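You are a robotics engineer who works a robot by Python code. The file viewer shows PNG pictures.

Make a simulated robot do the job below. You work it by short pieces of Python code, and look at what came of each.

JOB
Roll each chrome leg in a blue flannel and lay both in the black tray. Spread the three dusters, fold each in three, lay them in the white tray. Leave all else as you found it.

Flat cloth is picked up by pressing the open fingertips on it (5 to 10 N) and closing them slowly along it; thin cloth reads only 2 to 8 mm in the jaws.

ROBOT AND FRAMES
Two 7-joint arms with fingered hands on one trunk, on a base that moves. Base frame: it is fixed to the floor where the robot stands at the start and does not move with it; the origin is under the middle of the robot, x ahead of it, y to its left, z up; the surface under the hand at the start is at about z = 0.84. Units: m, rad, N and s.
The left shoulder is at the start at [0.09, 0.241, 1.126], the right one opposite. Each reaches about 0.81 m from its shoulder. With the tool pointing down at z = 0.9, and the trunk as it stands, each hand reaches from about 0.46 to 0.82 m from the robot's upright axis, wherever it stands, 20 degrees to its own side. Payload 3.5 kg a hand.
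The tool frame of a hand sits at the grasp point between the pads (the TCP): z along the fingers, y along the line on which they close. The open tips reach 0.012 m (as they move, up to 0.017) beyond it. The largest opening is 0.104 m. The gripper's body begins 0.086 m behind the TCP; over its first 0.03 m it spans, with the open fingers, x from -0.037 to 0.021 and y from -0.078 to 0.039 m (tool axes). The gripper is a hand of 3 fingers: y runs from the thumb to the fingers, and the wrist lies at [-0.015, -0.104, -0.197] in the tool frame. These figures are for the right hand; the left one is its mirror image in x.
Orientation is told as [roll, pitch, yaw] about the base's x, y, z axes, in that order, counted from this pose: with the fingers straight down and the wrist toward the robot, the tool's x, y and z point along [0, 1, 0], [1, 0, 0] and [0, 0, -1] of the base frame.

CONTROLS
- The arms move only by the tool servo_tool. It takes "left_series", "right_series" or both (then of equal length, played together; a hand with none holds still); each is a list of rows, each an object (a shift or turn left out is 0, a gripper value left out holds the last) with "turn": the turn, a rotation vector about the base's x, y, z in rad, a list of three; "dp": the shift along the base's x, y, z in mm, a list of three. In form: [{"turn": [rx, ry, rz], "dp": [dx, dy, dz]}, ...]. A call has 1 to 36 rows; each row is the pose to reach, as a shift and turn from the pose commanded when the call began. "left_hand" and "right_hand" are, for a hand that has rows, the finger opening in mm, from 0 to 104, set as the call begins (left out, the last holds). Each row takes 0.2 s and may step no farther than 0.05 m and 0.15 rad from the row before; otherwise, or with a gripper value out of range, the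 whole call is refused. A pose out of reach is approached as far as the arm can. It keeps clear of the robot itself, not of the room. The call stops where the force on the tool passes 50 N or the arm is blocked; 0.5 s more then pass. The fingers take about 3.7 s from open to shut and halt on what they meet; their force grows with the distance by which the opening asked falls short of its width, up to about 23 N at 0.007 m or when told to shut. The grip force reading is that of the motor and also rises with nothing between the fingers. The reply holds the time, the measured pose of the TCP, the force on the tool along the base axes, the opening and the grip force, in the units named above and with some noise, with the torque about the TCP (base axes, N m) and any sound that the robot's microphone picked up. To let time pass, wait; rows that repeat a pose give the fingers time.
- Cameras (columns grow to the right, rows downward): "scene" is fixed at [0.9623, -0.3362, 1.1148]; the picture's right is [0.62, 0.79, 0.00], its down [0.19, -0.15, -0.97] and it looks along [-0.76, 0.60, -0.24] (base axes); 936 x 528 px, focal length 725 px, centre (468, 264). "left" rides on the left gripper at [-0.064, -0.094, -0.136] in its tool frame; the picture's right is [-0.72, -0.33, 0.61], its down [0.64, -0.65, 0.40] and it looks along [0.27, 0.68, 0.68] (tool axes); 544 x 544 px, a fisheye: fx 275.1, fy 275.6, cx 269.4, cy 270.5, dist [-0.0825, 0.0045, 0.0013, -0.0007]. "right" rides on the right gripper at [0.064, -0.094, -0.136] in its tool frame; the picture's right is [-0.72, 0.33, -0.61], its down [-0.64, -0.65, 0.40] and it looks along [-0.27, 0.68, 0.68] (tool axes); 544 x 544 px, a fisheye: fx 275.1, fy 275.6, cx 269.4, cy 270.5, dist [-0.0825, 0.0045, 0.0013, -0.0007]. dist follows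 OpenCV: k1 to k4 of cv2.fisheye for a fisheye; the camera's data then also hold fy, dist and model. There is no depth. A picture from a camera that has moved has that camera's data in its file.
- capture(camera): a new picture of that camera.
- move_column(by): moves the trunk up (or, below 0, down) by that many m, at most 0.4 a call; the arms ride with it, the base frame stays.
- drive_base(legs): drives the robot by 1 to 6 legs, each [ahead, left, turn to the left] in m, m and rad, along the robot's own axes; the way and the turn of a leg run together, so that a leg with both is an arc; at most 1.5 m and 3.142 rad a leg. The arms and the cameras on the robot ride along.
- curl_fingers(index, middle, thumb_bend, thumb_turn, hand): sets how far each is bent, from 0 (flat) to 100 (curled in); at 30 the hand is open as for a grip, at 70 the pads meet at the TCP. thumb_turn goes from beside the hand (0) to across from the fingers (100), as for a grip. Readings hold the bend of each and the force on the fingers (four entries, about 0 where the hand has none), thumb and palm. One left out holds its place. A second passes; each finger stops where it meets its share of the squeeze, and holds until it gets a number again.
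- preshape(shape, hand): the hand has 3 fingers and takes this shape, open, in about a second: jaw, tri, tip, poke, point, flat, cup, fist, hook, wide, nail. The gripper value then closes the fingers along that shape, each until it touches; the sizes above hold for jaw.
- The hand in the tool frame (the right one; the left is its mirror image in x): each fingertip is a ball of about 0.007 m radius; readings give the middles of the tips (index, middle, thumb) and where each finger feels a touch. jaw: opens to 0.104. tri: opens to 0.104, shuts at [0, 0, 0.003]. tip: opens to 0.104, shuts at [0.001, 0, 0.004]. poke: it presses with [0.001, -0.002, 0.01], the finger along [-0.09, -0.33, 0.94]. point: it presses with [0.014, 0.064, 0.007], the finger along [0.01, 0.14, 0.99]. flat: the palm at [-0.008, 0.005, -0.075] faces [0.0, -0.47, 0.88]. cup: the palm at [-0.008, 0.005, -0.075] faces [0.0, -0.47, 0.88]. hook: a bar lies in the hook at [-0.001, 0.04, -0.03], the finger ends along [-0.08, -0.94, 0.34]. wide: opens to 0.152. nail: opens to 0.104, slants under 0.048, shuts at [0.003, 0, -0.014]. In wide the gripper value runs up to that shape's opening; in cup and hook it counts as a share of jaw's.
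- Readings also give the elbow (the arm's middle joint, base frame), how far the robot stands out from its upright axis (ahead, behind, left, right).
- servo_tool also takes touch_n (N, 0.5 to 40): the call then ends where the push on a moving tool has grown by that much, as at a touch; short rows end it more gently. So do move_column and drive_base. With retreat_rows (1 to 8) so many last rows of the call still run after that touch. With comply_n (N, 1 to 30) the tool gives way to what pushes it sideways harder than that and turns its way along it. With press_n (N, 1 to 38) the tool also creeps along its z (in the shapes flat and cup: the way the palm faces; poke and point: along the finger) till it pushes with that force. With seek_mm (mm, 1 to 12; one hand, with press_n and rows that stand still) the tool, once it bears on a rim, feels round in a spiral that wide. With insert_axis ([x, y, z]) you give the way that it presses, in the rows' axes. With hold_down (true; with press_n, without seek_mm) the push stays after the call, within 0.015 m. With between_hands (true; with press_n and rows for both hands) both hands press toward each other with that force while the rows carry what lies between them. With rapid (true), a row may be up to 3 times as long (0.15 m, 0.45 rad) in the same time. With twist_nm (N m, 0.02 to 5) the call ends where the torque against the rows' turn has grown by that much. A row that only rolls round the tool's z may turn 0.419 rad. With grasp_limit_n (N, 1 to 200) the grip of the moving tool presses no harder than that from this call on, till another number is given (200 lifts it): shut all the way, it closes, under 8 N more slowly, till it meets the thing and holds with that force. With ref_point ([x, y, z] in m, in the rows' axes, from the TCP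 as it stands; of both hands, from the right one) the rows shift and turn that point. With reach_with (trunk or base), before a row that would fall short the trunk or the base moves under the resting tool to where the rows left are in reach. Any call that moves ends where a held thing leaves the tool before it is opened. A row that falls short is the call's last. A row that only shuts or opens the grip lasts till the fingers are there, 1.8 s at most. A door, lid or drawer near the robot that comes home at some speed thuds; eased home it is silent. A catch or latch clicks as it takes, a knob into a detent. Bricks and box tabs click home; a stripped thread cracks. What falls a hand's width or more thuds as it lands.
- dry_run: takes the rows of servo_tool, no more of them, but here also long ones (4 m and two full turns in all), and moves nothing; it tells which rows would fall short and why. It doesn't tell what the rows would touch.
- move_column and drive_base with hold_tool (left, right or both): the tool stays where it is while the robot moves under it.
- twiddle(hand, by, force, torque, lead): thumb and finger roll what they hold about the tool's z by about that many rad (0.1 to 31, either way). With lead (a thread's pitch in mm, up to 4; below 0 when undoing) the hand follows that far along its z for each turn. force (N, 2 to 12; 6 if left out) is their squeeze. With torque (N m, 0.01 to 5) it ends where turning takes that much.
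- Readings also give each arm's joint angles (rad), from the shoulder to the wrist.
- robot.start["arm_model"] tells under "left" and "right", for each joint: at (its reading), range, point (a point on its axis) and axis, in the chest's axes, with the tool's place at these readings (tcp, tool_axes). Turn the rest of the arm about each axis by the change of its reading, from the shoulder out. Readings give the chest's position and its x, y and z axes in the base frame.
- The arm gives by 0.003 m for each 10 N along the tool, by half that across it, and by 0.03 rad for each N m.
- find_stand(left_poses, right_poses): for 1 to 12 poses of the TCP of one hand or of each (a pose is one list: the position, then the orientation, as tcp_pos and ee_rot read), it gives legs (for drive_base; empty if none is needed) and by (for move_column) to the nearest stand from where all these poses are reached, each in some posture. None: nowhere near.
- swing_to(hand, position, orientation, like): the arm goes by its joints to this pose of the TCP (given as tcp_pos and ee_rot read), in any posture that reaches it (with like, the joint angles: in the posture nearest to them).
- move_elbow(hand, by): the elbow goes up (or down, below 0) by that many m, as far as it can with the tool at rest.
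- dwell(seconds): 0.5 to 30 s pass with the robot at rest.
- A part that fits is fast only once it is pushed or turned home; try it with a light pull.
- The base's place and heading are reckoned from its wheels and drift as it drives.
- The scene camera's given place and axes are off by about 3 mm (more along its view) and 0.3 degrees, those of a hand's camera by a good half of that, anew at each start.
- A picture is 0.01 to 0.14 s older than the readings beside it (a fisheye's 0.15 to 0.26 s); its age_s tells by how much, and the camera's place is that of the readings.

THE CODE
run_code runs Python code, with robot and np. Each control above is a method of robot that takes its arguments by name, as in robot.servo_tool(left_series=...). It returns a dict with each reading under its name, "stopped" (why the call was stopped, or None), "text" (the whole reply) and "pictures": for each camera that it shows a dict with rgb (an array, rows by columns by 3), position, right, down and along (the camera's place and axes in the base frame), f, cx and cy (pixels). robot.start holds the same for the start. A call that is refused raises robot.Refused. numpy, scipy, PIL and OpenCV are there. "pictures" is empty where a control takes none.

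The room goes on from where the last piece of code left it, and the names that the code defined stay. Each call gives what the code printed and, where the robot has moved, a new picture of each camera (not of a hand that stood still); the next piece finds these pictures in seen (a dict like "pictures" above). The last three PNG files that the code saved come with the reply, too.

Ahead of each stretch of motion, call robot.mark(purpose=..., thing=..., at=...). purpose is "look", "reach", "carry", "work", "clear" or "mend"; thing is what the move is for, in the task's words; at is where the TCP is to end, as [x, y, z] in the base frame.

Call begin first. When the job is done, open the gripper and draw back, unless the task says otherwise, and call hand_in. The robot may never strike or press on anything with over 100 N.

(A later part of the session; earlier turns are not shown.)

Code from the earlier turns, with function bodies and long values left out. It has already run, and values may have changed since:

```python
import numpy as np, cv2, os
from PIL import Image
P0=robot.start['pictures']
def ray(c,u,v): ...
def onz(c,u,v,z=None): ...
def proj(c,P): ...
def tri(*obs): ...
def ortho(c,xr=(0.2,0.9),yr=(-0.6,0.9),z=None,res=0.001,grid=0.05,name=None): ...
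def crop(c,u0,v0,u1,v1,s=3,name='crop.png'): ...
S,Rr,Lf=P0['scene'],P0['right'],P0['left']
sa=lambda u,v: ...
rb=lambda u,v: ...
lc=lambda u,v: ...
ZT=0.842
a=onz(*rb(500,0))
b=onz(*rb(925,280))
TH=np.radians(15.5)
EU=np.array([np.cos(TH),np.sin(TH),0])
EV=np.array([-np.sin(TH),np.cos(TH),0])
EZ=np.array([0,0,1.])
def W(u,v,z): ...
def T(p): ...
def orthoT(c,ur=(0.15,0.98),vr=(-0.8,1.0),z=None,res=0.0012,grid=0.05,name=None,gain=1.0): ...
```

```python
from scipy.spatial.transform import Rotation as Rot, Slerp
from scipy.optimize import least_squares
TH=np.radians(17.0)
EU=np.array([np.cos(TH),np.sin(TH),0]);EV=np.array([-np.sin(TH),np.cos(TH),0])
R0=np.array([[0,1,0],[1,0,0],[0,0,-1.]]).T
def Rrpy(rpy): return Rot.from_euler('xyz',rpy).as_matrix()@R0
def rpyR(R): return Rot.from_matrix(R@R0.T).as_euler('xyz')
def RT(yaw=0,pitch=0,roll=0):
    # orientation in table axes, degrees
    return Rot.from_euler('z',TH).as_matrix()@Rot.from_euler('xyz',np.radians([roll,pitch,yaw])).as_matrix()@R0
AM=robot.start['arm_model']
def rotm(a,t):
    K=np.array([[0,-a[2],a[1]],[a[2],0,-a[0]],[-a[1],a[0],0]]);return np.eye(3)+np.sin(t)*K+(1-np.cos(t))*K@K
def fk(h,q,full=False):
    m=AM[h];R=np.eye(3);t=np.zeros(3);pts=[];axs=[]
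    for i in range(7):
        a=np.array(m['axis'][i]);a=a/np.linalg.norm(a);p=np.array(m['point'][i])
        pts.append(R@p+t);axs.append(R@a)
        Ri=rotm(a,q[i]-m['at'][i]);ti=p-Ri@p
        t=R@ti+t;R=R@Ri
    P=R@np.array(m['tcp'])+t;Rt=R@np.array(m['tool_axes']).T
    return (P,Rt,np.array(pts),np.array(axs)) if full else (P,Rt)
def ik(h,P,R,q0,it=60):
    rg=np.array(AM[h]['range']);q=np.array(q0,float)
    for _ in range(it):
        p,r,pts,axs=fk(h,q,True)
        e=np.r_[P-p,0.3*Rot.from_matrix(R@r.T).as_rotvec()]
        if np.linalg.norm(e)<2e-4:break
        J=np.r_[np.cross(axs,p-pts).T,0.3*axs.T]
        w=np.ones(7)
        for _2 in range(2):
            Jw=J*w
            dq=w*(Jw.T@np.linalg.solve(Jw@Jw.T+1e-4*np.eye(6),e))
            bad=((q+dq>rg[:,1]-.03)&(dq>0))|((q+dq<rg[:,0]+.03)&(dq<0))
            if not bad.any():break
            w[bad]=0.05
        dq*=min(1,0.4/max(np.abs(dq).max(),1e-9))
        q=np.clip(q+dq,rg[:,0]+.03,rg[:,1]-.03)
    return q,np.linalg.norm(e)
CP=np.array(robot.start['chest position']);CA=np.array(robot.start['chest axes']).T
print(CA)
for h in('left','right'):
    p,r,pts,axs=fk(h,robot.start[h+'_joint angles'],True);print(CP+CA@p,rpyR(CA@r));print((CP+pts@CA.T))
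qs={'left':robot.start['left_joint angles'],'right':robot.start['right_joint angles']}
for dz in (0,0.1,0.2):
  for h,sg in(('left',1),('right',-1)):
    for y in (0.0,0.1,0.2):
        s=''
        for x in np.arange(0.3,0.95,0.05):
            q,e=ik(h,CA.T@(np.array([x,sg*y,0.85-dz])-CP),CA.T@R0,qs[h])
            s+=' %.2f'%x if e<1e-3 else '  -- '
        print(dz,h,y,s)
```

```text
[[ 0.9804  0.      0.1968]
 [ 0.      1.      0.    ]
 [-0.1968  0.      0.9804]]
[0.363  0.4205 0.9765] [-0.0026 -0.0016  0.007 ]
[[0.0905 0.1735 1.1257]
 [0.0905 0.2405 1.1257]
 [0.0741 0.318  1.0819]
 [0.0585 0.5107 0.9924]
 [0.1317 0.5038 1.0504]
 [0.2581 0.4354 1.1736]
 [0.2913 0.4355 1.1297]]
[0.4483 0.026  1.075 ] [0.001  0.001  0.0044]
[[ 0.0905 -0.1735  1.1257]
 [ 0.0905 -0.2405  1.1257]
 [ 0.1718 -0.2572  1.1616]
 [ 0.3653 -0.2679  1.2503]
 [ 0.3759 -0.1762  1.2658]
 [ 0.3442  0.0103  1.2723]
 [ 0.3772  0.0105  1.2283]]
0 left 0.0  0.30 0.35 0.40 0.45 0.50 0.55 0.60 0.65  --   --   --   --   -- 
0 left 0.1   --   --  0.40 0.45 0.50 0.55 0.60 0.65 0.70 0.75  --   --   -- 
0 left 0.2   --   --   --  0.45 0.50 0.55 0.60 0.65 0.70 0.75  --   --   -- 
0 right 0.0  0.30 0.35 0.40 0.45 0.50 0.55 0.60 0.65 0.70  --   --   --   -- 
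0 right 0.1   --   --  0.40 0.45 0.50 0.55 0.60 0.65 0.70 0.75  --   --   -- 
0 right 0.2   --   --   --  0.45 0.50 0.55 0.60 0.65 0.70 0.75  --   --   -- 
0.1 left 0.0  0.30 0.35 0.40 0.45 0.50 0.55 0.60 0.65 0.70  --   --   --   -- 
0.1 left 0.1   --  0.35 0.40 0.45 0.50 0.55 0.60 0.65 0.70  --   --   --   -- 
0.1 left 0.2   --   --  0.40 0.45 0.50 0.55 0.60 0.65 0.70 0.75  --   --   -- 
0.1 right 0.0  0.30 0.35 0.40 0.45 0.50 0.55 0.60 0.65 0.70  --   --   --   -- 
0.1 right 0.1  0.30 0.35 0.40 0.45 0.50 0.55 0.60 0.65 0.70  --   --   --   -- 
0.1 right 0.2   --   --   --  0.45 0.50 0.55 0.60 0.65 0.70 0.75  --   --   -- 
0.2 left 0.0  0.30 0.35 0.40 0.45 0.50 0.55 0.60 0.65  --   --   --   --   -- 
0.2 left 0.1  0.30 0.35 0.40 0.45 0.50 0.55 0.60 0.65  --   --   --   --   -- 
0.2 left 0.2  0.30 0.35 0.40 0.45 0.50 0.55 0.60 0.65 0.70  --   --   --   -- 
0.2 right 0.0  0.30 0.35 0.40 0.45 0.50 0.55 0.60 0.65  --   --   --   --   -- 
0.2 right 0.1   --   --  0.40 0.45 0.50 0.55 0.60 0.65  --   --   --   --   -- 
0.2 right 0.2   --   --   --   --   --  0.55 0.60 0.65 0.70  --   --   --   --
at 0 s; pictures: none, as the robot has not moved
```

```python
for n,p in dict(F1fl=[0.4756,0.2383,0],F1fr=[0.5761,-0.0869,0],F1nr=[0.3126,-0.1597,0],F1nl=onz(S,413,300),F2fr=[0.4579,0.2954,0],F2fl=[0.3608,0.616,0],F2nr=onz(*sa(67,359)),F2nl=onz(*sa(420,226)),
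  A1=[0.6593,0.0885,0],A2=[0.6836,0.0961,0],A3=[0.5741,0.3244,0],A4=[0.5961,0.333,0],B1=[0.5247,0.232,0],B2=[0.5477,0.2375,0],B3=[0.4693,0.4689,0],B4=[0.489,0.4789,0]).items(): print(n,T(p))
orthoT(Rr,ur=(0.2,0.95),vr=(-0.85,0.4),z=0.885,res=0.001,name='a.png')
orthoT(Rr,ur=(0.5,0.75),vr=(-0.2,0.4),z=0.868,res=0.0005,name='b.png')
orthoT(Lf,ur=(0.5,0.75),vr=(-0.2,0.4),z=0.868,res=0.0005,name='c.png')
for h in('left','right'):print(h,T(robot.start[h+'_tcp_pos']))
```

```text
F1fl [0.5245 0.0888 0.    ]
F1fr [ 0.5255 -0.2515  0.    ]
F1nr [ 0.2522 -0.2441  0.    ]
F1nl [0.249  0.0947 0.842 ]
F2fr [0.5243 0.1486 0.    ]
F2fl [0.5251 0.4836 0.    ]
F2nr [0.2498 0.1562 0.842 ]
F2nl [0.2501 0.4958 0.842 ]
A1 [ 0.6564 -0.1081  0.    ]
A2 [ 0.6818 -0.108   0.    ]
A3 [0.6439 0.1424 0.    ]
A4 [0.6674 0.1442 0.    ]
B1 [0.5696 0.0685 0.    ]
B2 [0.5932 0.067  0.    ]
B3 [0.5859 0.3112 0.    ]
B4 [0.6076 0.315  0.    ]
left [0.4701 0.2959 0.977 ]
right [ 0.4366 -0.1067  1.0751]
at 0 s; pictures: a.png, b.png, c.png
```

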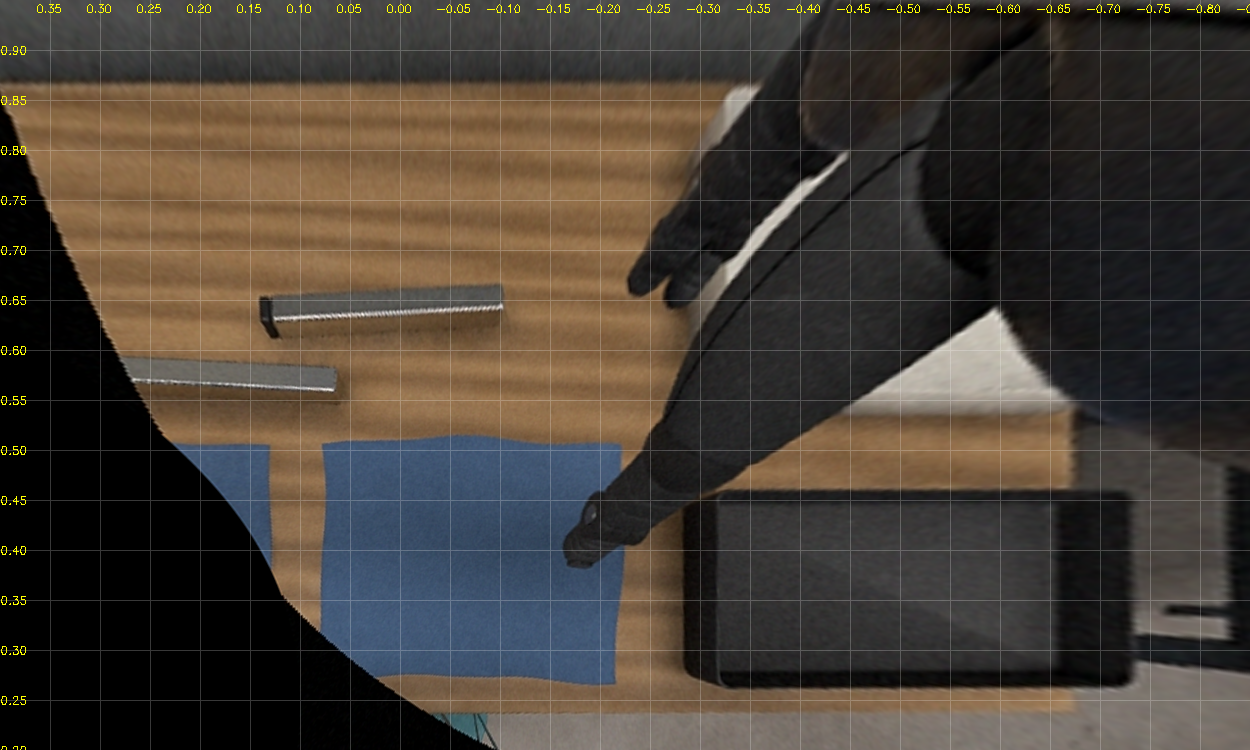

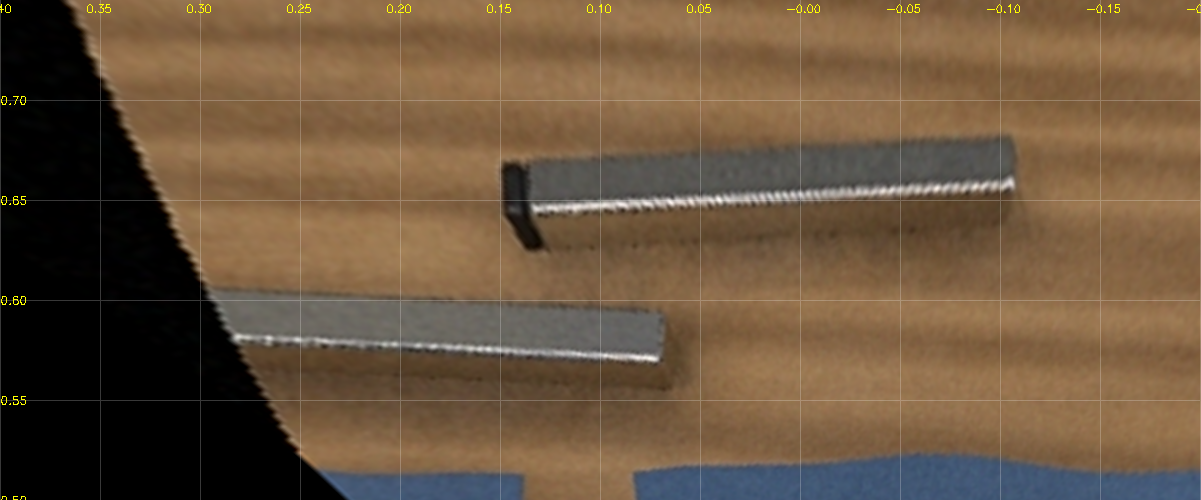

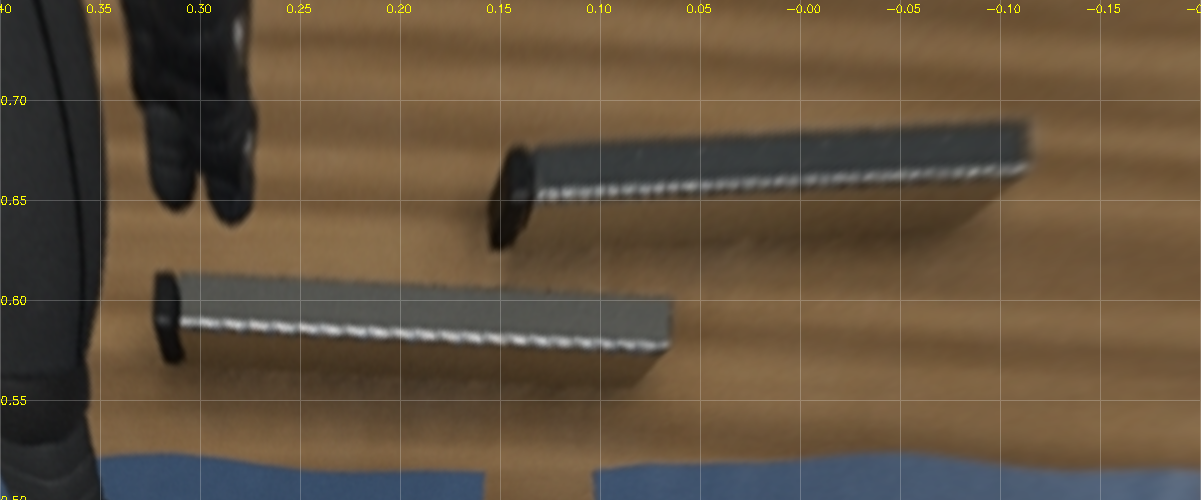

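```python
def pose(u,v,z,yaw=0,pitch=0,roll=0): return [float(x) for x in np.r_[W(u,v,z),rpyR(RT(yaw,pitch,roll))]]
vc=-0.078
Lp=[pose(0.665,0.019,0.858,3),pose(0.37,vc,0.858),pose(0.27,vc+0.1,0.85),pose(0.42,vc+0.1,0.88,0,25),pose(0.54,vc+0.1,0.88)]
Rp=[pose(0.27,vc-0.1,0.85),pose(0.42,vc-0.1,0.88,0,25),pose(0.54,vc-0.1,0.88)]
r=robot.find_stand(left_poses=Lp,right_poses=Rp);print(r)
r=robot.find_stand(left_poses=Lp[1:],right_poses=Rp);print(r)
```

```text
{'stopped': None, 'text': 'legs: None\nby: None', 'legs': None, 'by': None, 'pictures': {}}
{'stopped': None, 'text': 'legs: [[0.0, 0.0, 0.262]]\nby: 0.2', 'legs': [[0.0, 0.0, 0.262]], 'by': 0.2, 'pictures': {}}
at 0 s; pictures: scene
```

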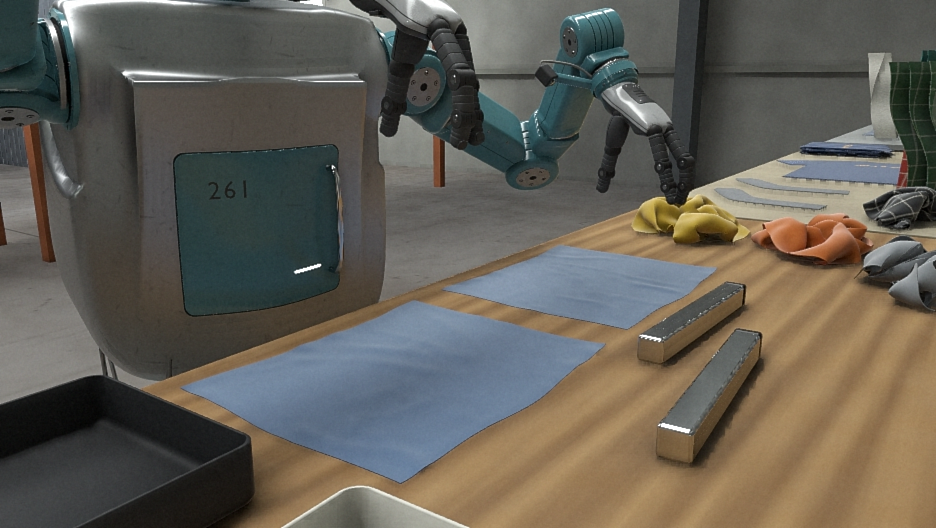

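```python
from scipy.interpolate import PchipInterpolator
ST=dict(robot.start); CMD={}
def upd(r):
    for k,v in r.items():
        if k not in('pictures','text'): ST[k]=v
    return r
def meas(h): return np.array(ST[h+'_tcp_pos'],float),Rrpy(ST[h+'_ee_rot'])
def cur(h): return CMD.get(h) or meas(h)
def ang(R):
    return np.degrees(Rot.from_matrix(Rot.from_euler('z',-TH).as_matrix()@R@R0.T).as_euler('xyz'))[::-1]
def show(r=None,hs=('left','right')):
    if r is not None and r.get('stopped'): print('STOPPED:',r['stopped'])
    for h in hs:
        p,R=meas(h)
        print(h[0].upper(),'uvz',T(p),'ypr',np.round(ang(R),1),'F',np.round(T(ST[h+'_force']),1),'open',ST[h+'_opening'],'gf',ST[h+'_grasp_force'],'ff',ST[h+'_finger forces'])
    if r is not None:
        for l in r['text'].split('\n'):
            if not any(l.startswith(x) for x in('left_','right_','time_s','trunk travel','robot x','stands out','chest ')): print('  |',l)
def Q(u,v,z,yaw=0,pitch=0,roll=0): return (W(u,v,z),RT(yaw,pitch,roll))
def mkrows(paths,step=0.04,astep=0.13,ease=True,smooth=True,hold=0):
    # paths: {hand:[(p,R),...]}; hands with as many waypoints are kept in step
    info={}
    for h,w in paths.items():
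        p0,Rc=cur(h);ps=np.array([p0]+[a for a,b in w]);Rs=Rot.from_matrix([Rc]+[b for a,b in w])
        d=np.maximum(np.linalg.norm(np.diff(ps,axis=0),axis=1)/step,(Rs[1:]*Rs[:-1].inv()).magnitude()/astep)+1e-3
        info[h]=[ps,Rs,d]
    if len(info)==2 and len(info['left'][2])==len(info['right'][2]):
        d=np.maximum(info['left'][2],info['right'][2]);info['left'][2]=info['right'][2]=d
    tot=max(i[2].sum() for i in info.values())
    n=max(1,int(np.ceil(tot*(1.15 if ease else 1)-0.02))+(1 if ease and tot>1.5 else 0))
    while True:
        t=np.arange(1,n+1)/n
        if ease and n>3:
            a=min(0.3,1.6/n);vm=1/(1-a)
            s=np.where(t<a,vm*t*t/(2*a),np.where(t>1-a,1-vm*(1-t)**2/(2*a),vm*(t-a/2)))
        else: s=t
        out={};ok=True
        for h,(ps,Rs,d) in info.items():
            k=np.r_[0,np.cumsum(d)]/d.sum();k[-1]=1
            pp=PchipInterpolator(k,ps)(s) if smooth and len(k)>2 else np.stack([np.interp(s,k,ps[:,i]) for i in range(3)],1)
            rr=Slerp(k,Rs)(np.clip(s,0,1));rv=(rr*Rs[0].inv()).as_rotvec()
            if np.linalg.norm(np.diff(np.r_[[ps[0]],pp],axis=0),axis=1).max()>0.049: ok=False
            if np.linalg.norm(np.diff(np.r_[[np.zeros(3)],rv],axis=0),axis=1).max()>0.147: ok=False
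            out[h]=[{'dp':[round(float(x),2) for x in (a_-ps[0])*1000],'turn':[round(float(x),4) for x in b_]} for a_,b_ in zip(pp,rv)]
            out[h]+=[out[h][-1]]*hold
        if ok: return out
        n+=1
def go(L=None,R=None,lh=None,rh=None,step=0.04,astep=0.13,ease=True,smooth=True,hold=0,dry=False,quiet=False,**kw):
    paths={h:(w if isinstance(w,list) else [w]) for h,w in(('left',L),('right',R)) if w is not None}
    rows=mkrows(paths,step,astep,ease,smooth,hold)
    a={h+'_series':v for h,v in rows.items()}
    if dry:
        r=robot.dry_run(**a);print('dry',len(list(rows.values())[0]),r['text']);return r
    if lh is not None:a['left_hand']=lh
    if rh is not None:a['right_hand']=rh
    r=upd(robot.servo_tool(**a,**kw))
    for h,w in paths.items():
        p,Rm=meas(h)
        if r.get('stopped') or any(k in kw for k in('press_n','comply_n','ref_point')) or np.linalg.norm(p-w[-1][0])>0.006: CMD.pop(h,None)
        else: CMD[h]=w[-1]
    if not quiet: show(r,tuple(paths))
    return r
def still(hs,n=1,lh=None,rh=None,quiet=False,**kw):
    a={h+'_series':[{'dp':[0,0,0]}]*n for h in hs}
    if lh is not None:a['left_hand']=lh
    if rh is not None:a['right_hand']=rh
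    r=upd(robot.servo_tool(**a,**kw))
    if r.get('stopped') or 'press_n' in kw:
        for h in hs:CMD.pop(h,None)
    if not quiet: show(r,hs)
    return r
def baseT():
    x,y,a=ST['robot x, y, heading'];t=T([x,y,0]);return np.array([t[0],t[1],np.degrees(a-TH)])
def drive(u,v,yaw=0,**kw):
    x,y,a=ST['robot x, y, heading'];g=W(u,v,0);da=TH+np.radians(yaw)-a
    d=np.array([[np.cos(a),np.sin(a)],[-np.sin(a),np.cos(a)]])@(g[:2]-[x,y])
    if abs(da)>1e-4:
        V=np.array([[np.sin(da),-(1-np.cos(da))],[1-np.cos(da),np.sin(da)]])/da;d=np.linalg.solve(V,d)
    r=upd(robot.drive_base(legs=[[float(d[0]),float(d[1]),float(da)]],**kw));CMD.clear();print('base',baseT());show(r);return r
def column(by,**kw):
    r=upd(robot.move_column(by=by,**kw));CMD.clear();show(r);print(ST['chest position'],ST['chest axes']);return r
def mark(purpose,thing,u,v,z): robot.mark(purpose=purpose,thing=thing,at=[round(float(x),4) for x in W(u,v,z)])
def cap(c): 
    r=robot.capture(camera=c);return r['pictures'][c]
mark('reach','chrome leg',0.665,0.019,0.862)
drive(-0.075,-0.078)
go(L=[Q(0.665,0.019,0.92,3),Q(0.665,0.019,0.861,3)],R=[Q(0.40,-0.26,0.98)],dry=True)
```

```text
base [-0.0751 -0.078  -0.5561]
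L uvz [0.2909 0.3381 0.9773] ypr [-0.2 -0.2 -0.1] F [-0.1 -1.1  0.1] open 0.1036 gf 0.0 ff [0.0, 0.1, 0.0, 0.0, 0.0, 0.0]
R uvz [ 0.3727 -0.0574  1.0754] ypr [-0.4 -0.1  0. ] F [ 0.5  0.3 -1. ] open 0.1036 gf 0.1 ff [0.0, 0.1, 0.0, 0.0, 0.1, 0.1]
dry 22 every row is in reach
left fingertips at the last pose, as now bent (base frame): [[0.687, 0.227, 0.858], [0.682, 0.243, 0.857], [0.575, 0.193, 0.859]]
right fingertips at the last pose, as now bent (base frame): [[0.513, -0.109, 0.977], [0.518, -0.125, 0.976], [0.402, -0.149, 0.978]]
at 2 s; pictures: scene, right, left
```

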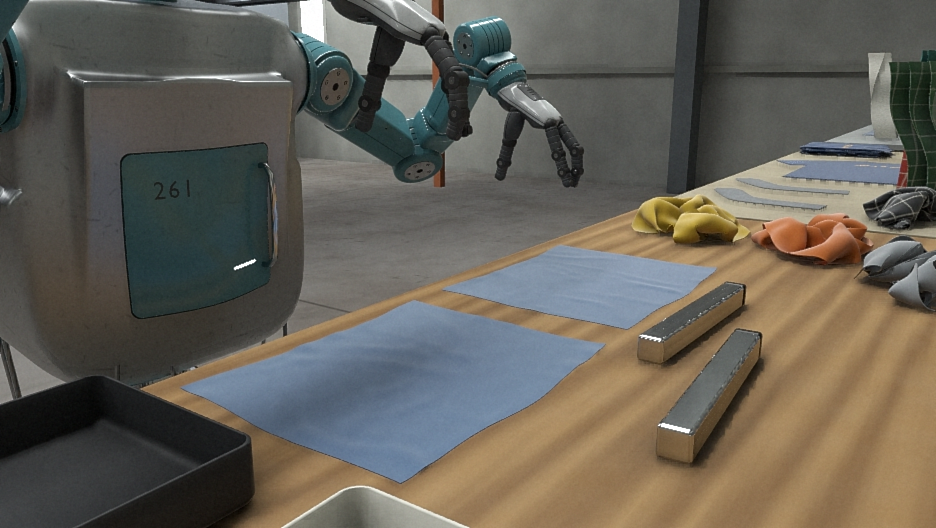

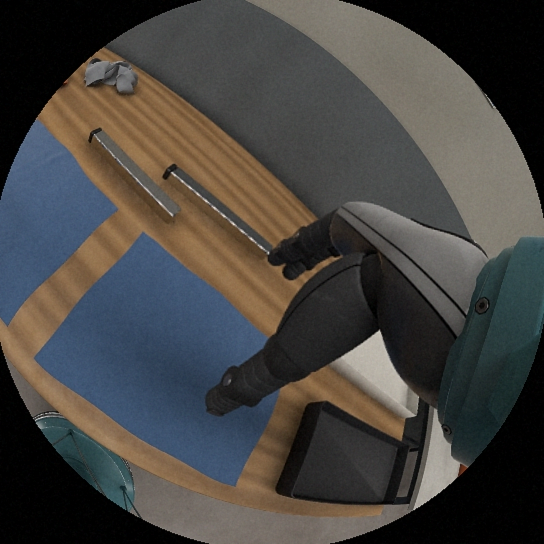

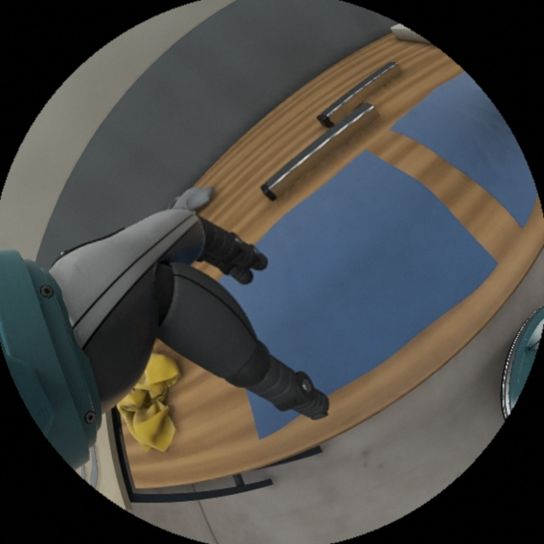

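```python
go(L=[Q(0.56,0.08,0.965,2),Q(0.665,0.019,0.91,3)],R=[Q(0.39,-0.22,1.01),Q(0.39,-0.28,0.97)],lh=56,rh=34,step=0.045)
cl=cap('left');cr=cap('right')
orthoT(cl,ur=(0.55,0.78),vr=(-0.2,0.25),z=0.868,res=0.0005,name='a.png')
orthoT(cr,ur=(0.2,0.78),vr=(-0.35,0.35),res=0.0008,name='b.png')
```

```text
L uvz [0.5668 0.0756 0.9629] ypr [ 1.8 -0.1  0. ] F [-0.7 -0.1 -0.5] open 0.055 gf 0.1 ff [0.0, 0.1, 0.0, 0.0, 0.0, 0.0]
R uvz [ 0.3904 -0.2395  0.9982] ypr [ 0.2 -0.1  0.1] F [-0.2 -0.3 -0.1] open 0.0347 gf 0.1 ff [0.0, 0.0, 0.0, 0.1, 0.0, 0.0]
  | left hand out of reach, approached as far as the arm can: row 11 (row 11: joint 1, 2 at its end (1 is at the shoulder); short by 0.034 m and 0.0 rad)
  | left joints allow a turn about the tool's z of: [1.047, 0.0]
  | right joints allow a turn about the tool's z of: [5.236, -0.873]
at 4 s; pictures: scene, right, left, a.png, b.png
```

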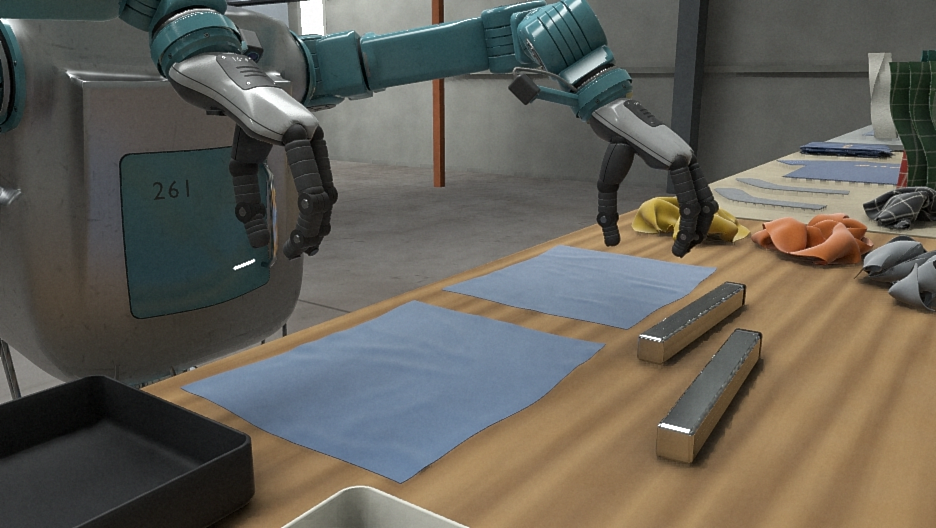

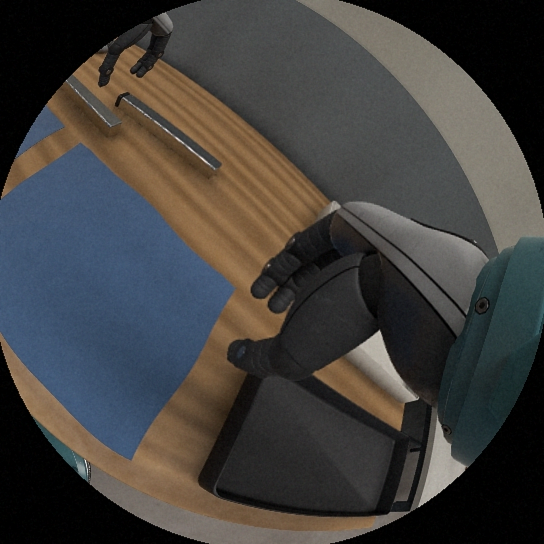

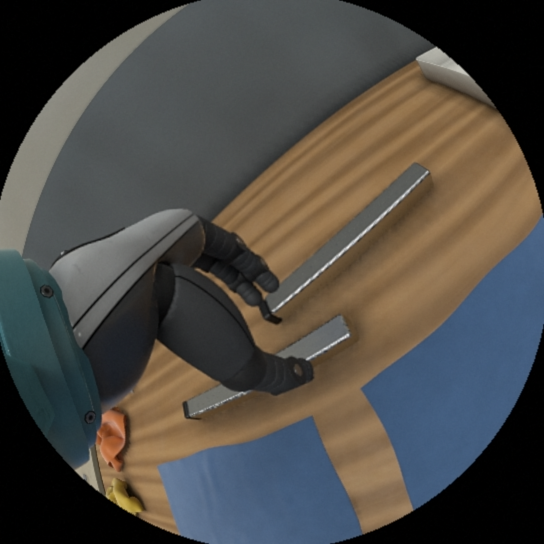

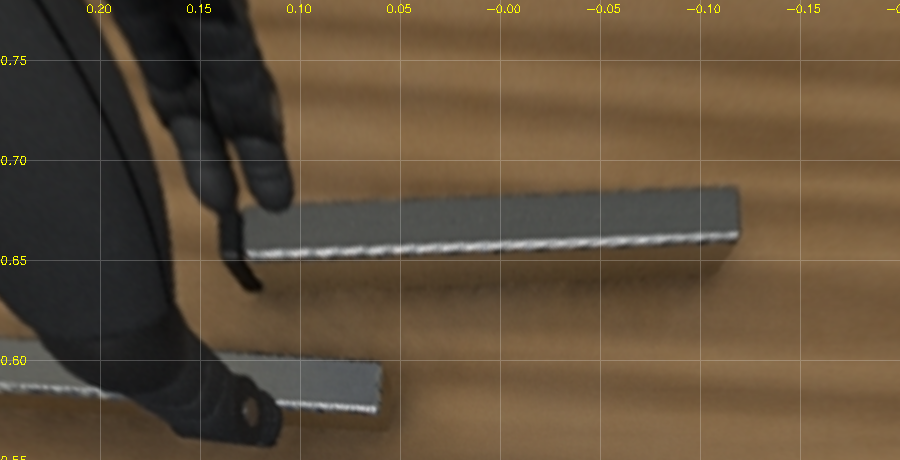

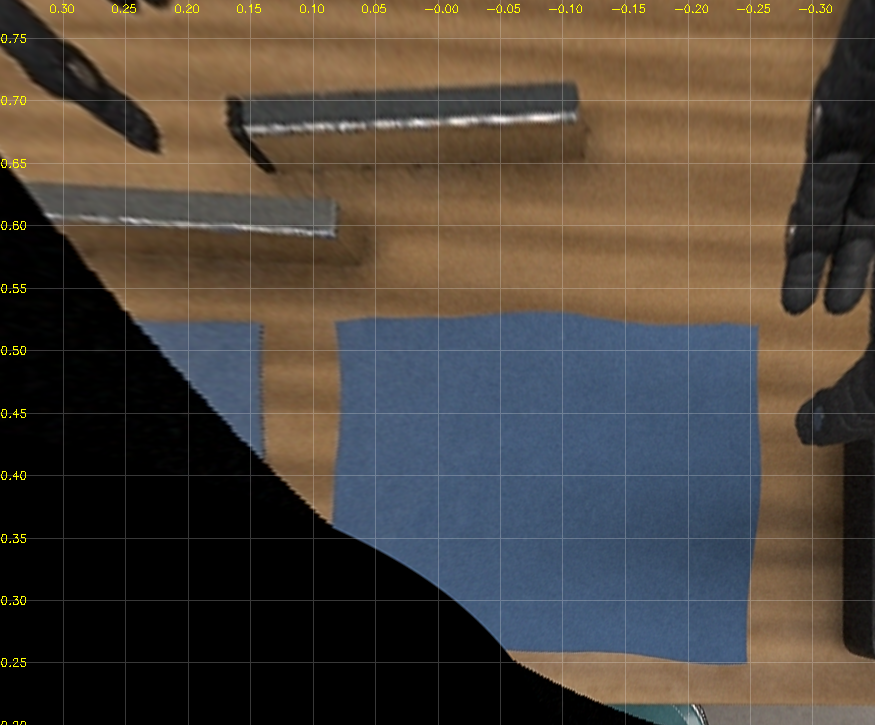

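```python
for k in('left_joint angles','left_elbow','right_joint angles','right_elbow','chest position','chest axes'):print(k,ST[k])
print(T(ST['left_elbow']),T(ST['right_elbow']),T(ST['chest position']))
go(L=[Q(0.666,0.011,0.91,3),Q(0.666,0.011,0.861,3)],dry=True)
def chest(): return np.array(ST['chest position']),np.array(ST['chest axes']).T
def sols(h,PR,n=40,seed=0,ch=None):
    cp,ca=ch or chest();rg=np.array(AM[h]['range']);rs=np.random.RandomState(seed);out=[]
    for i in range(n):
        q,e=ik(h,ca.T@(PR[0]-cp),ca.T@PR[1],rs.uniform(rg[:,0],rg[:,1]))
        if e<1e-3:
            el=cp+ca@fk(h,q,True)[2][3];out.append((q,T(el),np.minimum(q-rg[:,0],rg[:,1]-q).min()))
    return out
for q,el,m in sorted(sols('left',Q(0.666,0.011,0.861,3)),key=lambda a:a[0][0]):print(np.round(q,2),el,round(m,2))
```

```text
left_joint angles [-1.166, 2.56, 1.382, 1.564, 1.162, -1.178, 1.14]
left_elbow [0.181, 0.369, 1.175]
right_joint angles [2.019, 0.843, -1.571, 2.302, -1.965, 1.52, -1.681]
right_elbow [0.37, -0.439, 1.181]
chest position [0.0184, -0.0777, 1.1293]
chest axes [[0.94, 0.2785, -0.197], [-0.284, 0.9588, 0.0], [0.1889, 0.0559, 0.9804]]
[0.281 0.3   1.175] [ 0.2255 -0.528   1.181 ] [-0.0051 -0.0797  1.1293]
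dry 7 left hand would fall short: row 1, 2, 3, 4, 5, 6, 7 (row 1: joint 1, 2 at its end (1 is at the shoulder); short by 0.015 m and 0.0 rad; another posture of the arm reaches the last pose; with reach_with the robot looks for a place from which the rows are in reach)
left fingertips at the last pose, as now bent (base frame): [[0.669, 0.212, 0.857], [0.663, 0.228, 0.857], [0.601, 0.194, 0.858]]
[ 1.31 -0.25 -0.02  0.68 -0.27 -1.18  0.29] [0.2905 0.0836 1.0213] 0.15
[ 1.31 -0.25 -0.01  0.68 -0.28 -1.18  0.28] [0.2904 0.0828 1.0217] 0.15
[ 1.31 -0.21 -0.13  0.68 -0.18 -1.19  0.33] [0.2925 0.0915 1.021 ] 0.19
[ 1.36 -0.07 -0.55  0.68  0.19 -1.19  0.5 ] [0.3011 0.1208 1.029 ] 0.33
[ 1.37 -0.06 -0.61  0.68  0.24 -1.19  0.52] [0.3022 0.1242 1.0311] 0.34
[ 1.4  -0.03 -0.73  0.68  0.34 -1.17  0.56] [0.3046 0.131  1.0361] 0.37
[ 1.47  0.04 -1.03  0.68 -2.55  1.12 -2.47] [0.3101 0.145  1.0519] 0.31
[ 1.5   0.05 -1.1   0.68 -2.49  1.11 -2.45] [0.3113 0.1474 1.0563] 0.37
[ 1.5   0.05 -1.1   0.68  0.65 -1.11  0.7 ] [0.3114 0.1474 1.0566] 0.45
[ 1.55  0.07 -1.27  0.68 -2.35  1.07 -2.4 ] [0.3139 0.1519 1.0674] 0.47
[ 1.55  0.07 -1.28  0.68  0.8  -1.07  0.75] [0.314  0.1522 1.0684] 0.47
[ 1.62  0.08 -1.49  0.68  0.97 -1.01  0.8 ] [0.3165 0.1548 1.0826] 0.49
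[ 1.66  0.09 -1.6   0.68 -2.07  0.97 -2.31] [0.3175 0.1551 1.0907] 0.49
[ 1.7   0.08 -1.72  0.68 -1.97  0.94 -2.29] [0.3184 0.1543 1.099 ] 0.48
[ 1.73  0.08 -1.81  0.68 -1.89  0.9  -2.28] [0.3188 0.1529 1.1056] 0.48
[ 1.74  0.07 -1.84  0.68 -1.86  0.89 -2.27] [0.3189 0.1525 1.1076] 0.47
[ 1.8   0.05 -2.03  0.68  1.45 -0.83  0.89] [0.3192 0.1476 1.1204] 0.45
[ 1.91 -0.04 -2.48  0.68  1.91 -0.67  0.86] [0.3171 0.1271 1.1451] 0.09
[ 1.92 -0.05 -2.5   0.68  1.94 -0.66  0.86] [0.3168 0.1255 1.1463] 0.06
at 4 s; pictures: scene
```

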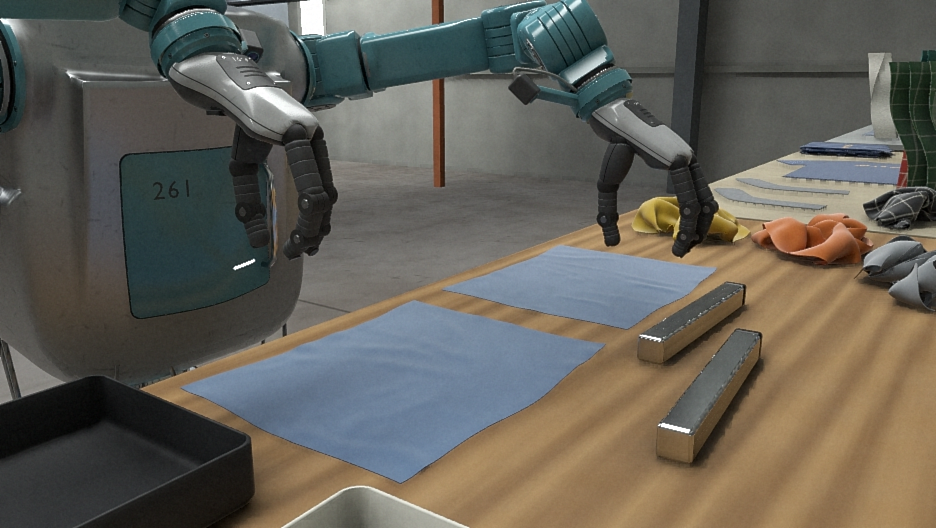

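```python
cp,ca=chest()
tgt=Q(0.666,0.011,0.96,3)
q1,e=ik('left',ca.T@(tgt[0]-cp),ca.T@tgt[1],[1.62,0.08,-1.49,0.68,0.97,-1.01,0.8]);print(q1,e)
q0=np.array(ST['left_joint angles'])
for s in np.linspace(0,1,9):
    p,R,pts,_=fk('left',q0+(q1-q0)*s,True);print(T(cp+ca@p),T(cp+ca@pts[3]))
def swing(h,PR,like=None):
    kw={} if like is None else dict(like=[float(x) for x in like])
    r=upd(robot.swing_to(hand=h,position=[float(x) for x in PR[0]],orientation=[float(x) for x in rpyR(PR[1])],**kw));CMD.pop(h,None);show(r,(h,));print(ST[h+'_joint angles']);return r
mark('reach','chrome leg',0.666,0.011,0.861)
try: swing('left',tgt,q1)
except robot.Refused as e: print('refused',e)
```

```text
[ 1.7785  0.1011 -1.4312  0.7234  1.0491 -1.1742  0.7443] 4.2905449610844835e-05
[0.5669 0.0755 0.9628] [0.2808 0.3005 1.1749]
[0.5833 0.3425 1.0528] [0.2022 0.3777 1.2267]
[0.4869 0.5574 1.0733] [0.1118 0.4339 1.2151]
[0.3828 0.6566 0.9789] [0.0531 0.4606 1.1468]
[0.3649 0.6215 0.8317] [0.0555 0.4531 1.0565]
[0.4391 0.4828 0.7328] [0.1187 0.4118 0.9901]
[0.5438 0.3007 0.7342] [0.2119 0.3425 0.9819]
[0.6238 0.1336 0.8206] [0.2908 0.2548 1.0374]
[0.6659 0.0111 0.96  ] [0.3195 0.1601 1.1323]
L uvz [0.633  0.0505 0.9518] ypr [-12.9 -14.9 -28.3] F [-1.6 -2.  -0.5] open 0.0554 gf 0.0 ff [0.0, 0.0, 0.0, 0.0, 0.0, 0.0]
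[-1.175, 2.58, 0.97, 1.22, -0.606, 0.215, 3.037]
at 12 s; pictures: scene, left
```

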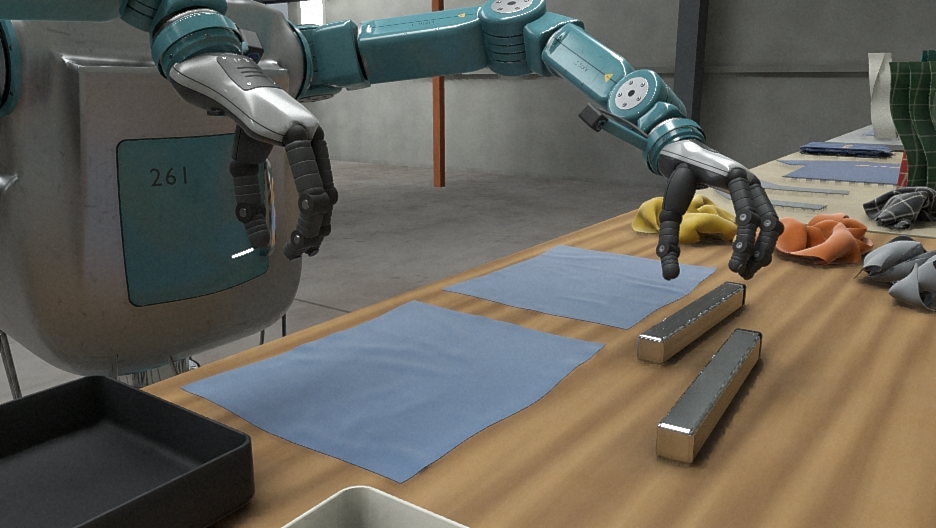

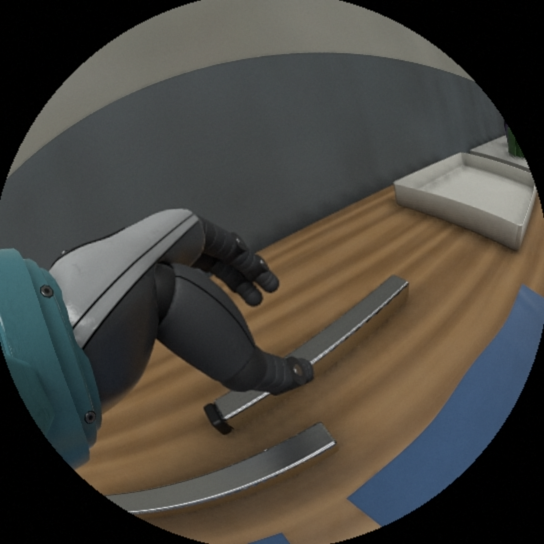

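```python
for k in('left_joint angles','left_elbow','right_joint angles','right_elbow','chest position','chest axes','trunk travel left (down, up)','right_tcp_pos'):print(k,ST[k])
cp,ca=chest()
p,R=fk('left',ST['left_joint angles']);print(T(cp+ca@p),ang(ca@R))
def simpath(h,wps,q0=None,n=30,verbose=True):
    cp,ca=chest();q=np.array(ST[h+'_joint angles'] if q0 is None else q0,float)
    p,R=fk(h,q);p=cp+ca@p;R=ca@R
    for (p1,R1) in wps:
        sl=Slerp([0,1],Rot.from_matrix([R,R1]));em=0
        for s in np.linspace(0,1,n)[1:]:
            q,e=ik(h,ca.T@(p+(p1-p)*s-cp),ca.T@sl(s).as_matrix(),q,it=15);em=max(em,e)
        if verbose:print(T(p1),np.round(q,2),'elbow',T(cp+ca@fk(h,q,True)[2][3]),'err',round(em,4))
        p,R=p1,R1
    return q
q=simpath('left',[Q(0.55,0.15,0.97,0,0),Q(0.42,0.28,0.97),Q(0.33,0.34,0.97),Q(0.29,0.34,0.97)])
print()
q=simpath('left',[Q(0.55,0.15,0.97,0,0),Q(0.45,0.25,0.97,0,-10),Q(0.38,0.3,0.97,0,-20),Q(0.35,0.3,0.97,0,-30)])
print()
for PR in (Q(0.38,0.30,0.97,0,-20),Q(0.33,0.34,0.97)):
  for q,el,m in sorted(sols('left',PR,60),key=lambda a:a[0][0]):
    if q[5]<0:print(np.round(q,2),el,round(m,2))
  print()
```

```text
left_joint angles [-1.175, 2.58, 0.97, 1.22, -0.606, 0.215, 3.037]
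left_elbow [0.179, 0.367, 1.18]
right_joint angles [1.941, 0.84, -1.555, 2.295, -2.019, 1.522, -1.688]
right_elbow [0.369, -0.439, 1.181]
chest position [0.0137, -0.079, 1.143]
chest axes [[0.9426, 0.2791, -0.1834], [-0.284, 0.9588, -0.0001], [0.1758, 0.0521, 0.983]]
trunk travel left (down, up) [-0.224, 0.531]
right_tcp_pos [0.4434, -0.1145, 0.9983]
[0.6329 0.0504 0.9513] [-12.9591 -14.8649 -28.2513]
[0.55 0.15 0.97] [-0.54  2.54  0.11  1.73 -0.16  0.03  2.97] elbow [0.201  0.3283 1.3064] err 0.128
[0.42 0.28 0.97] [-0.13  2.48 -0.12  2.12  1.3  -0.27  1.23] elbow [0.1141 0.3484 1.354 ] err 0.1242
[0.33 0.34 0.97] [ 0.2   2.5  -0.59  2.3   1.23 -0.09  1.08] elbow [0.0335 0.3549 1.3709] err 0.0001
[0.29 0.34 0.97] [ 0.36  2.51 -0.74  2.41  1.17 -0.1   1.05] elbow [-0.0063  0.3551  1.371 ] err 0.0

[0.55 0.15 0.97] [-0.54  2.54  0.11  1.73 -0.16  0.03  2.97] elbow [0.201  0.3283 1.3064] err 0.128
[0.45 0.25 0.97] [-0.31  2.06  0.3   2.18  0.89 -0.7   1.36] elbow [0.1097 0.4219 1.2577] err 0.125
[0.38 0.3  0.97] [ 0.59  1.95 -0.7   2.44  0.44 -0.59  1.5 ] elbow [-0.0031  0.4477  1.2355] err 0.0002
[0.35 0.3  0.97] [ 0.98  1.99 -1.24  2.48 -0.12 -0.56  1.81] elbow [-0.0502  0.4474  1.2155] err 0.0324

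[-1.04  1.33  1.19  2.44  0.75 -0.86  0.92] [-0.0247  0.4605  1.1139] 0.08
[-0.99  1.33  1.15  2.44  0.76 -0.87  0.91] [-0.0248  0.4601  1.1103] 0.08
[-0.99  1.33  1.14  2.44  0.76 -0.87  0.91] [-0.0248  0.4601  1.11  ] 0.08
[-0.75  1.29  0.94  2.44  0.78 -0.92  0.84] [-0.0248  0.4574  1.0894] 0.08
[-0.26  1.1   0.61  2.44  0.82 -1.12  0.62] [-0.0165  0.4377  1.0196] 0.08
[-0.21  1.07  0.58  2.44  0.82 -1.15  0.58] [-0.0138  0.4326  1.0081] 0.08
[ 0.07  0.78  0.51  2.44  0.8  -1.41  0.33] [0.0164 0.3834 0.9338] 0.08
[ 0.1   0.75  0.51  2.44  0.79 -1.44  0.3 ] [0.0217 0.3756 0.9258] 0.08
[ 0.17  2.27 -0.51  2.44 -0.11 -0.52  2.26] [0.041  0.4007 1.3219] 0.08
[ 0.22  0.58  0.52  2.44  0.74 -1.58  0.15] [0.0476 0.3377 0.896 ] 0.08
[ 0.26  0.53  0.53  2.44  0.72 -1.63  0.1 ] [0.057  0.3243 0.8883] 0.08
[ 0.32  0.44  0.55  2.44  0.69 -1.69  0.02] [0.0721 0.3033 0.8789] 0.08
[ 0.61  0.05  0.71  2.44  0.42 -1.97 -0.43] [0.1554 0.1935 0.8745] 0.04
[ 0.61  1.94 -0.71  2.44  0.45 -0.6   1.48] [-0.0043  0.4487  1.2322] 0.08
[ 1.06  1.83 -1.06  2.44  0.62 -0.7   1.21] [-0.0169  0.4591  1.1836] 0.08
[ 1.62  1.79 -1.54  2.44  0.7  -0.78  1.04] [-0.0226  0.4617  1.1452] 0.08
[ 1.79  1.79 -1.69  2.44  0.72 -0.81  1.  ] [-0.0236  0.4616  1.1347] 0.08
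[ 2.62  1.91 -2.37  2.44  0.8  -0.99  0.75] [-0.0232  0.4521  1.0638] 0.08
[ 2.65 -0.02  2.39  2.44 -0.82 -1.16 -2.62] [0.2176 0.1739 1.3612] 0.08
[ 2.87  0.26  2.53  2.44 -0.76 -0.89 -2.94] [0.159  0.2542 1.3871] 0.03

[-1.12  1.32  1.46  2.3   1.3  -1.16  0.54] [-0.0301  0.4604  1.1236] 0.03
[-1.07  1.32  1.42  2.3   1.3  -1.17  0.53] [-0.0295  0.4603  1.1203] 0.08
[-1.06  1.32  1.41  2.3   1.3  -1.17  0.53] [-0.0295  0.4603  1.1198] 0.09
[-1.03  1.32  1.38  2.3   1.3  -1.18  0.53] [-0.029   0.4602  1.1171] 0.13
[-1.01  1.32  1.36  2.3   1.29 -1.19  0.53] [-0.0289  0.4601  1.1158] 0.14
[-0.37  1.22  0.86  2.3   1.23 -1.4   0.46] [-0.0136  0.4516  1.0584] 0.21
[-0.06  1.09  0.68  2.3   1.17 -1.58  0.39] [0.006  0.4365 1.0138] 0.21
[-0.    1.05  0.65  2.3   1.15 -1.62  0.37] [0.0117 0.4316 1.0035] 0.21
[ 0.17  2.54 -0.6   2.3   0.81 -0.04  1.52] [0.0413 0.3455 1.3776] 0.03
[ 0.17  2.54 -0.6   2.3   0.84 -0.04  1.49] [0.0412 0.3456 1.3776] 0.03
[ 0.18  2.52 -0.59  2.3   1.01 -0.05  1.31] [0.0391 0.3481 1.3759] 0.04
[ 0.18  2.52 -0.59  2.3   1.01 -0.05  1.31] [0.039  0.3482 1.3758] 0.04
[ 0.25  2.43 -0.58  2.3   1.37 -0.16  0.9 ] [0.0225 0.3687 1.3594] 0.13
[ 0.26  2.43 -0.58  2.3   1.38 -0.17  0.89] [0.0212 0.3703 1.3579] 0.14
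[ 0.31  0.78  0.58  2.3   0.99 -1.93  0.2 ] [0.0627 0.3846 0.9415] 0.08
[ 0.6   2.11 -0.64  2.3   1.41 -0.58  0.7 ] [-0.0216  0.4291  1.2759] 0.21
[ 1.34  1.85 -1.12  2.3   1.34 -0.97  0.59] [-0.0346  0.4581  1.1744] 0.21
[ 1.64 -0.31  1.36  2.3  -0.95 -1.97 -1.77] [0.3056 0.0931 1.1099] 0.03
[ 1.72 -0.32  1.43  2.3  -1.   -1.9  -1.82] [0.3061 0.0894 1.1324] 0.08
[ 2.3   1.84 -1.92  2.3   1.28 -1.23  0.52] [-0.0263  0.4592  1.1032] 0.21
[ 2.47  1.86 -2.05  2.3   1.27 -1.28  0.5 ] [-0.0231  0.4576  1.0897] 0.21
[ 2.56 -0.14  2.12  2.3  -1.32 -1.07 -2.17] [0.2311 0.141  1.3474] 0.21
[ 2.94  0.17  2.38  2.3  -1.41 -0.56 -2.31] [0.1433 0.2294 1.4034] 0.03
at 12 s; pictures: none, as the robot has not moved
```

```python
def jpath(h,qs,n=4,verbose=True):
    cp,ca=chest();qs=np.array([ST[h+'_joint angles']]+qs,float);k=np.arange(len(qs));f=PchipInterpolator(k,qs);out=[]
    for s in np.linspace(0,k[-1],n*k[-1]+1)[1:]:
        p,R,pts,_=fk(h,f(s),True);out.append((cp+ca@p,ca@R))
        if verbose:print(round(s,2),T(cp+ca@p),np.round(ang(ca@R)),'el',T(cp+ca@pts[3]))
    return out
wp=jpath('left',[[-1.15,2.45,1.1,1.55,-0.3,-0.4,2.6],[-1.15,2.05,1.25,1.95,0.6,-0.8,1.45],[-1.1,1.35,1.35,2.3,1.1,-1.1,0.65]],3)
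go(L=wp,dry=True)
```

```text
0.33 [0.6454 0.0263 0.9943] [-10. -26. -31.] el [0.2753 0.3036 1.1832]
0.67 [0.6507 0.0262 1.0332] [ -4. -35. -34.] el [0.2681 0.3157 1.1851]
1.0 [0.6487 0.0417 1.0581] [  2. -41. -35.] el [0.2581 0.3312 1.1848]
1.33 [0.6383 0.0794 1.0589] [  7. -41. -31.] el [0.2414 0.3538 1.1821]
1.67 [0.6082 0.1371 1.0318] [  7. -34. -20.] el [0.213  0.3841 1.1767]
2.0 [0.5575 0.1923 1.0003] [  4. -25.  -9.] el [0.1748 0.4144 1.1687]
2.33 [0.4983 0.2488 0.9803] [  2. -17.  -2.] el [0.1242 0.4414 1.1584]
2.67 [0.4281 0.3045 0.9668] [ 2. -9.  2.] el [0.0573 0.4603 1.1435]
3.0 [0.3509 0.3514 0.9553] [ 3. -4.  4.] el [-0.021   0.4615  1.1223]
dry 19 every row is in reach
left fingertips at the last pose, as now bent (base frame): [[0.304, 0.431, 0.957], [0.295, 0.442, 0.966], [0.248, 0.389, 0.961]]
at 12 s; pictures: scene
```

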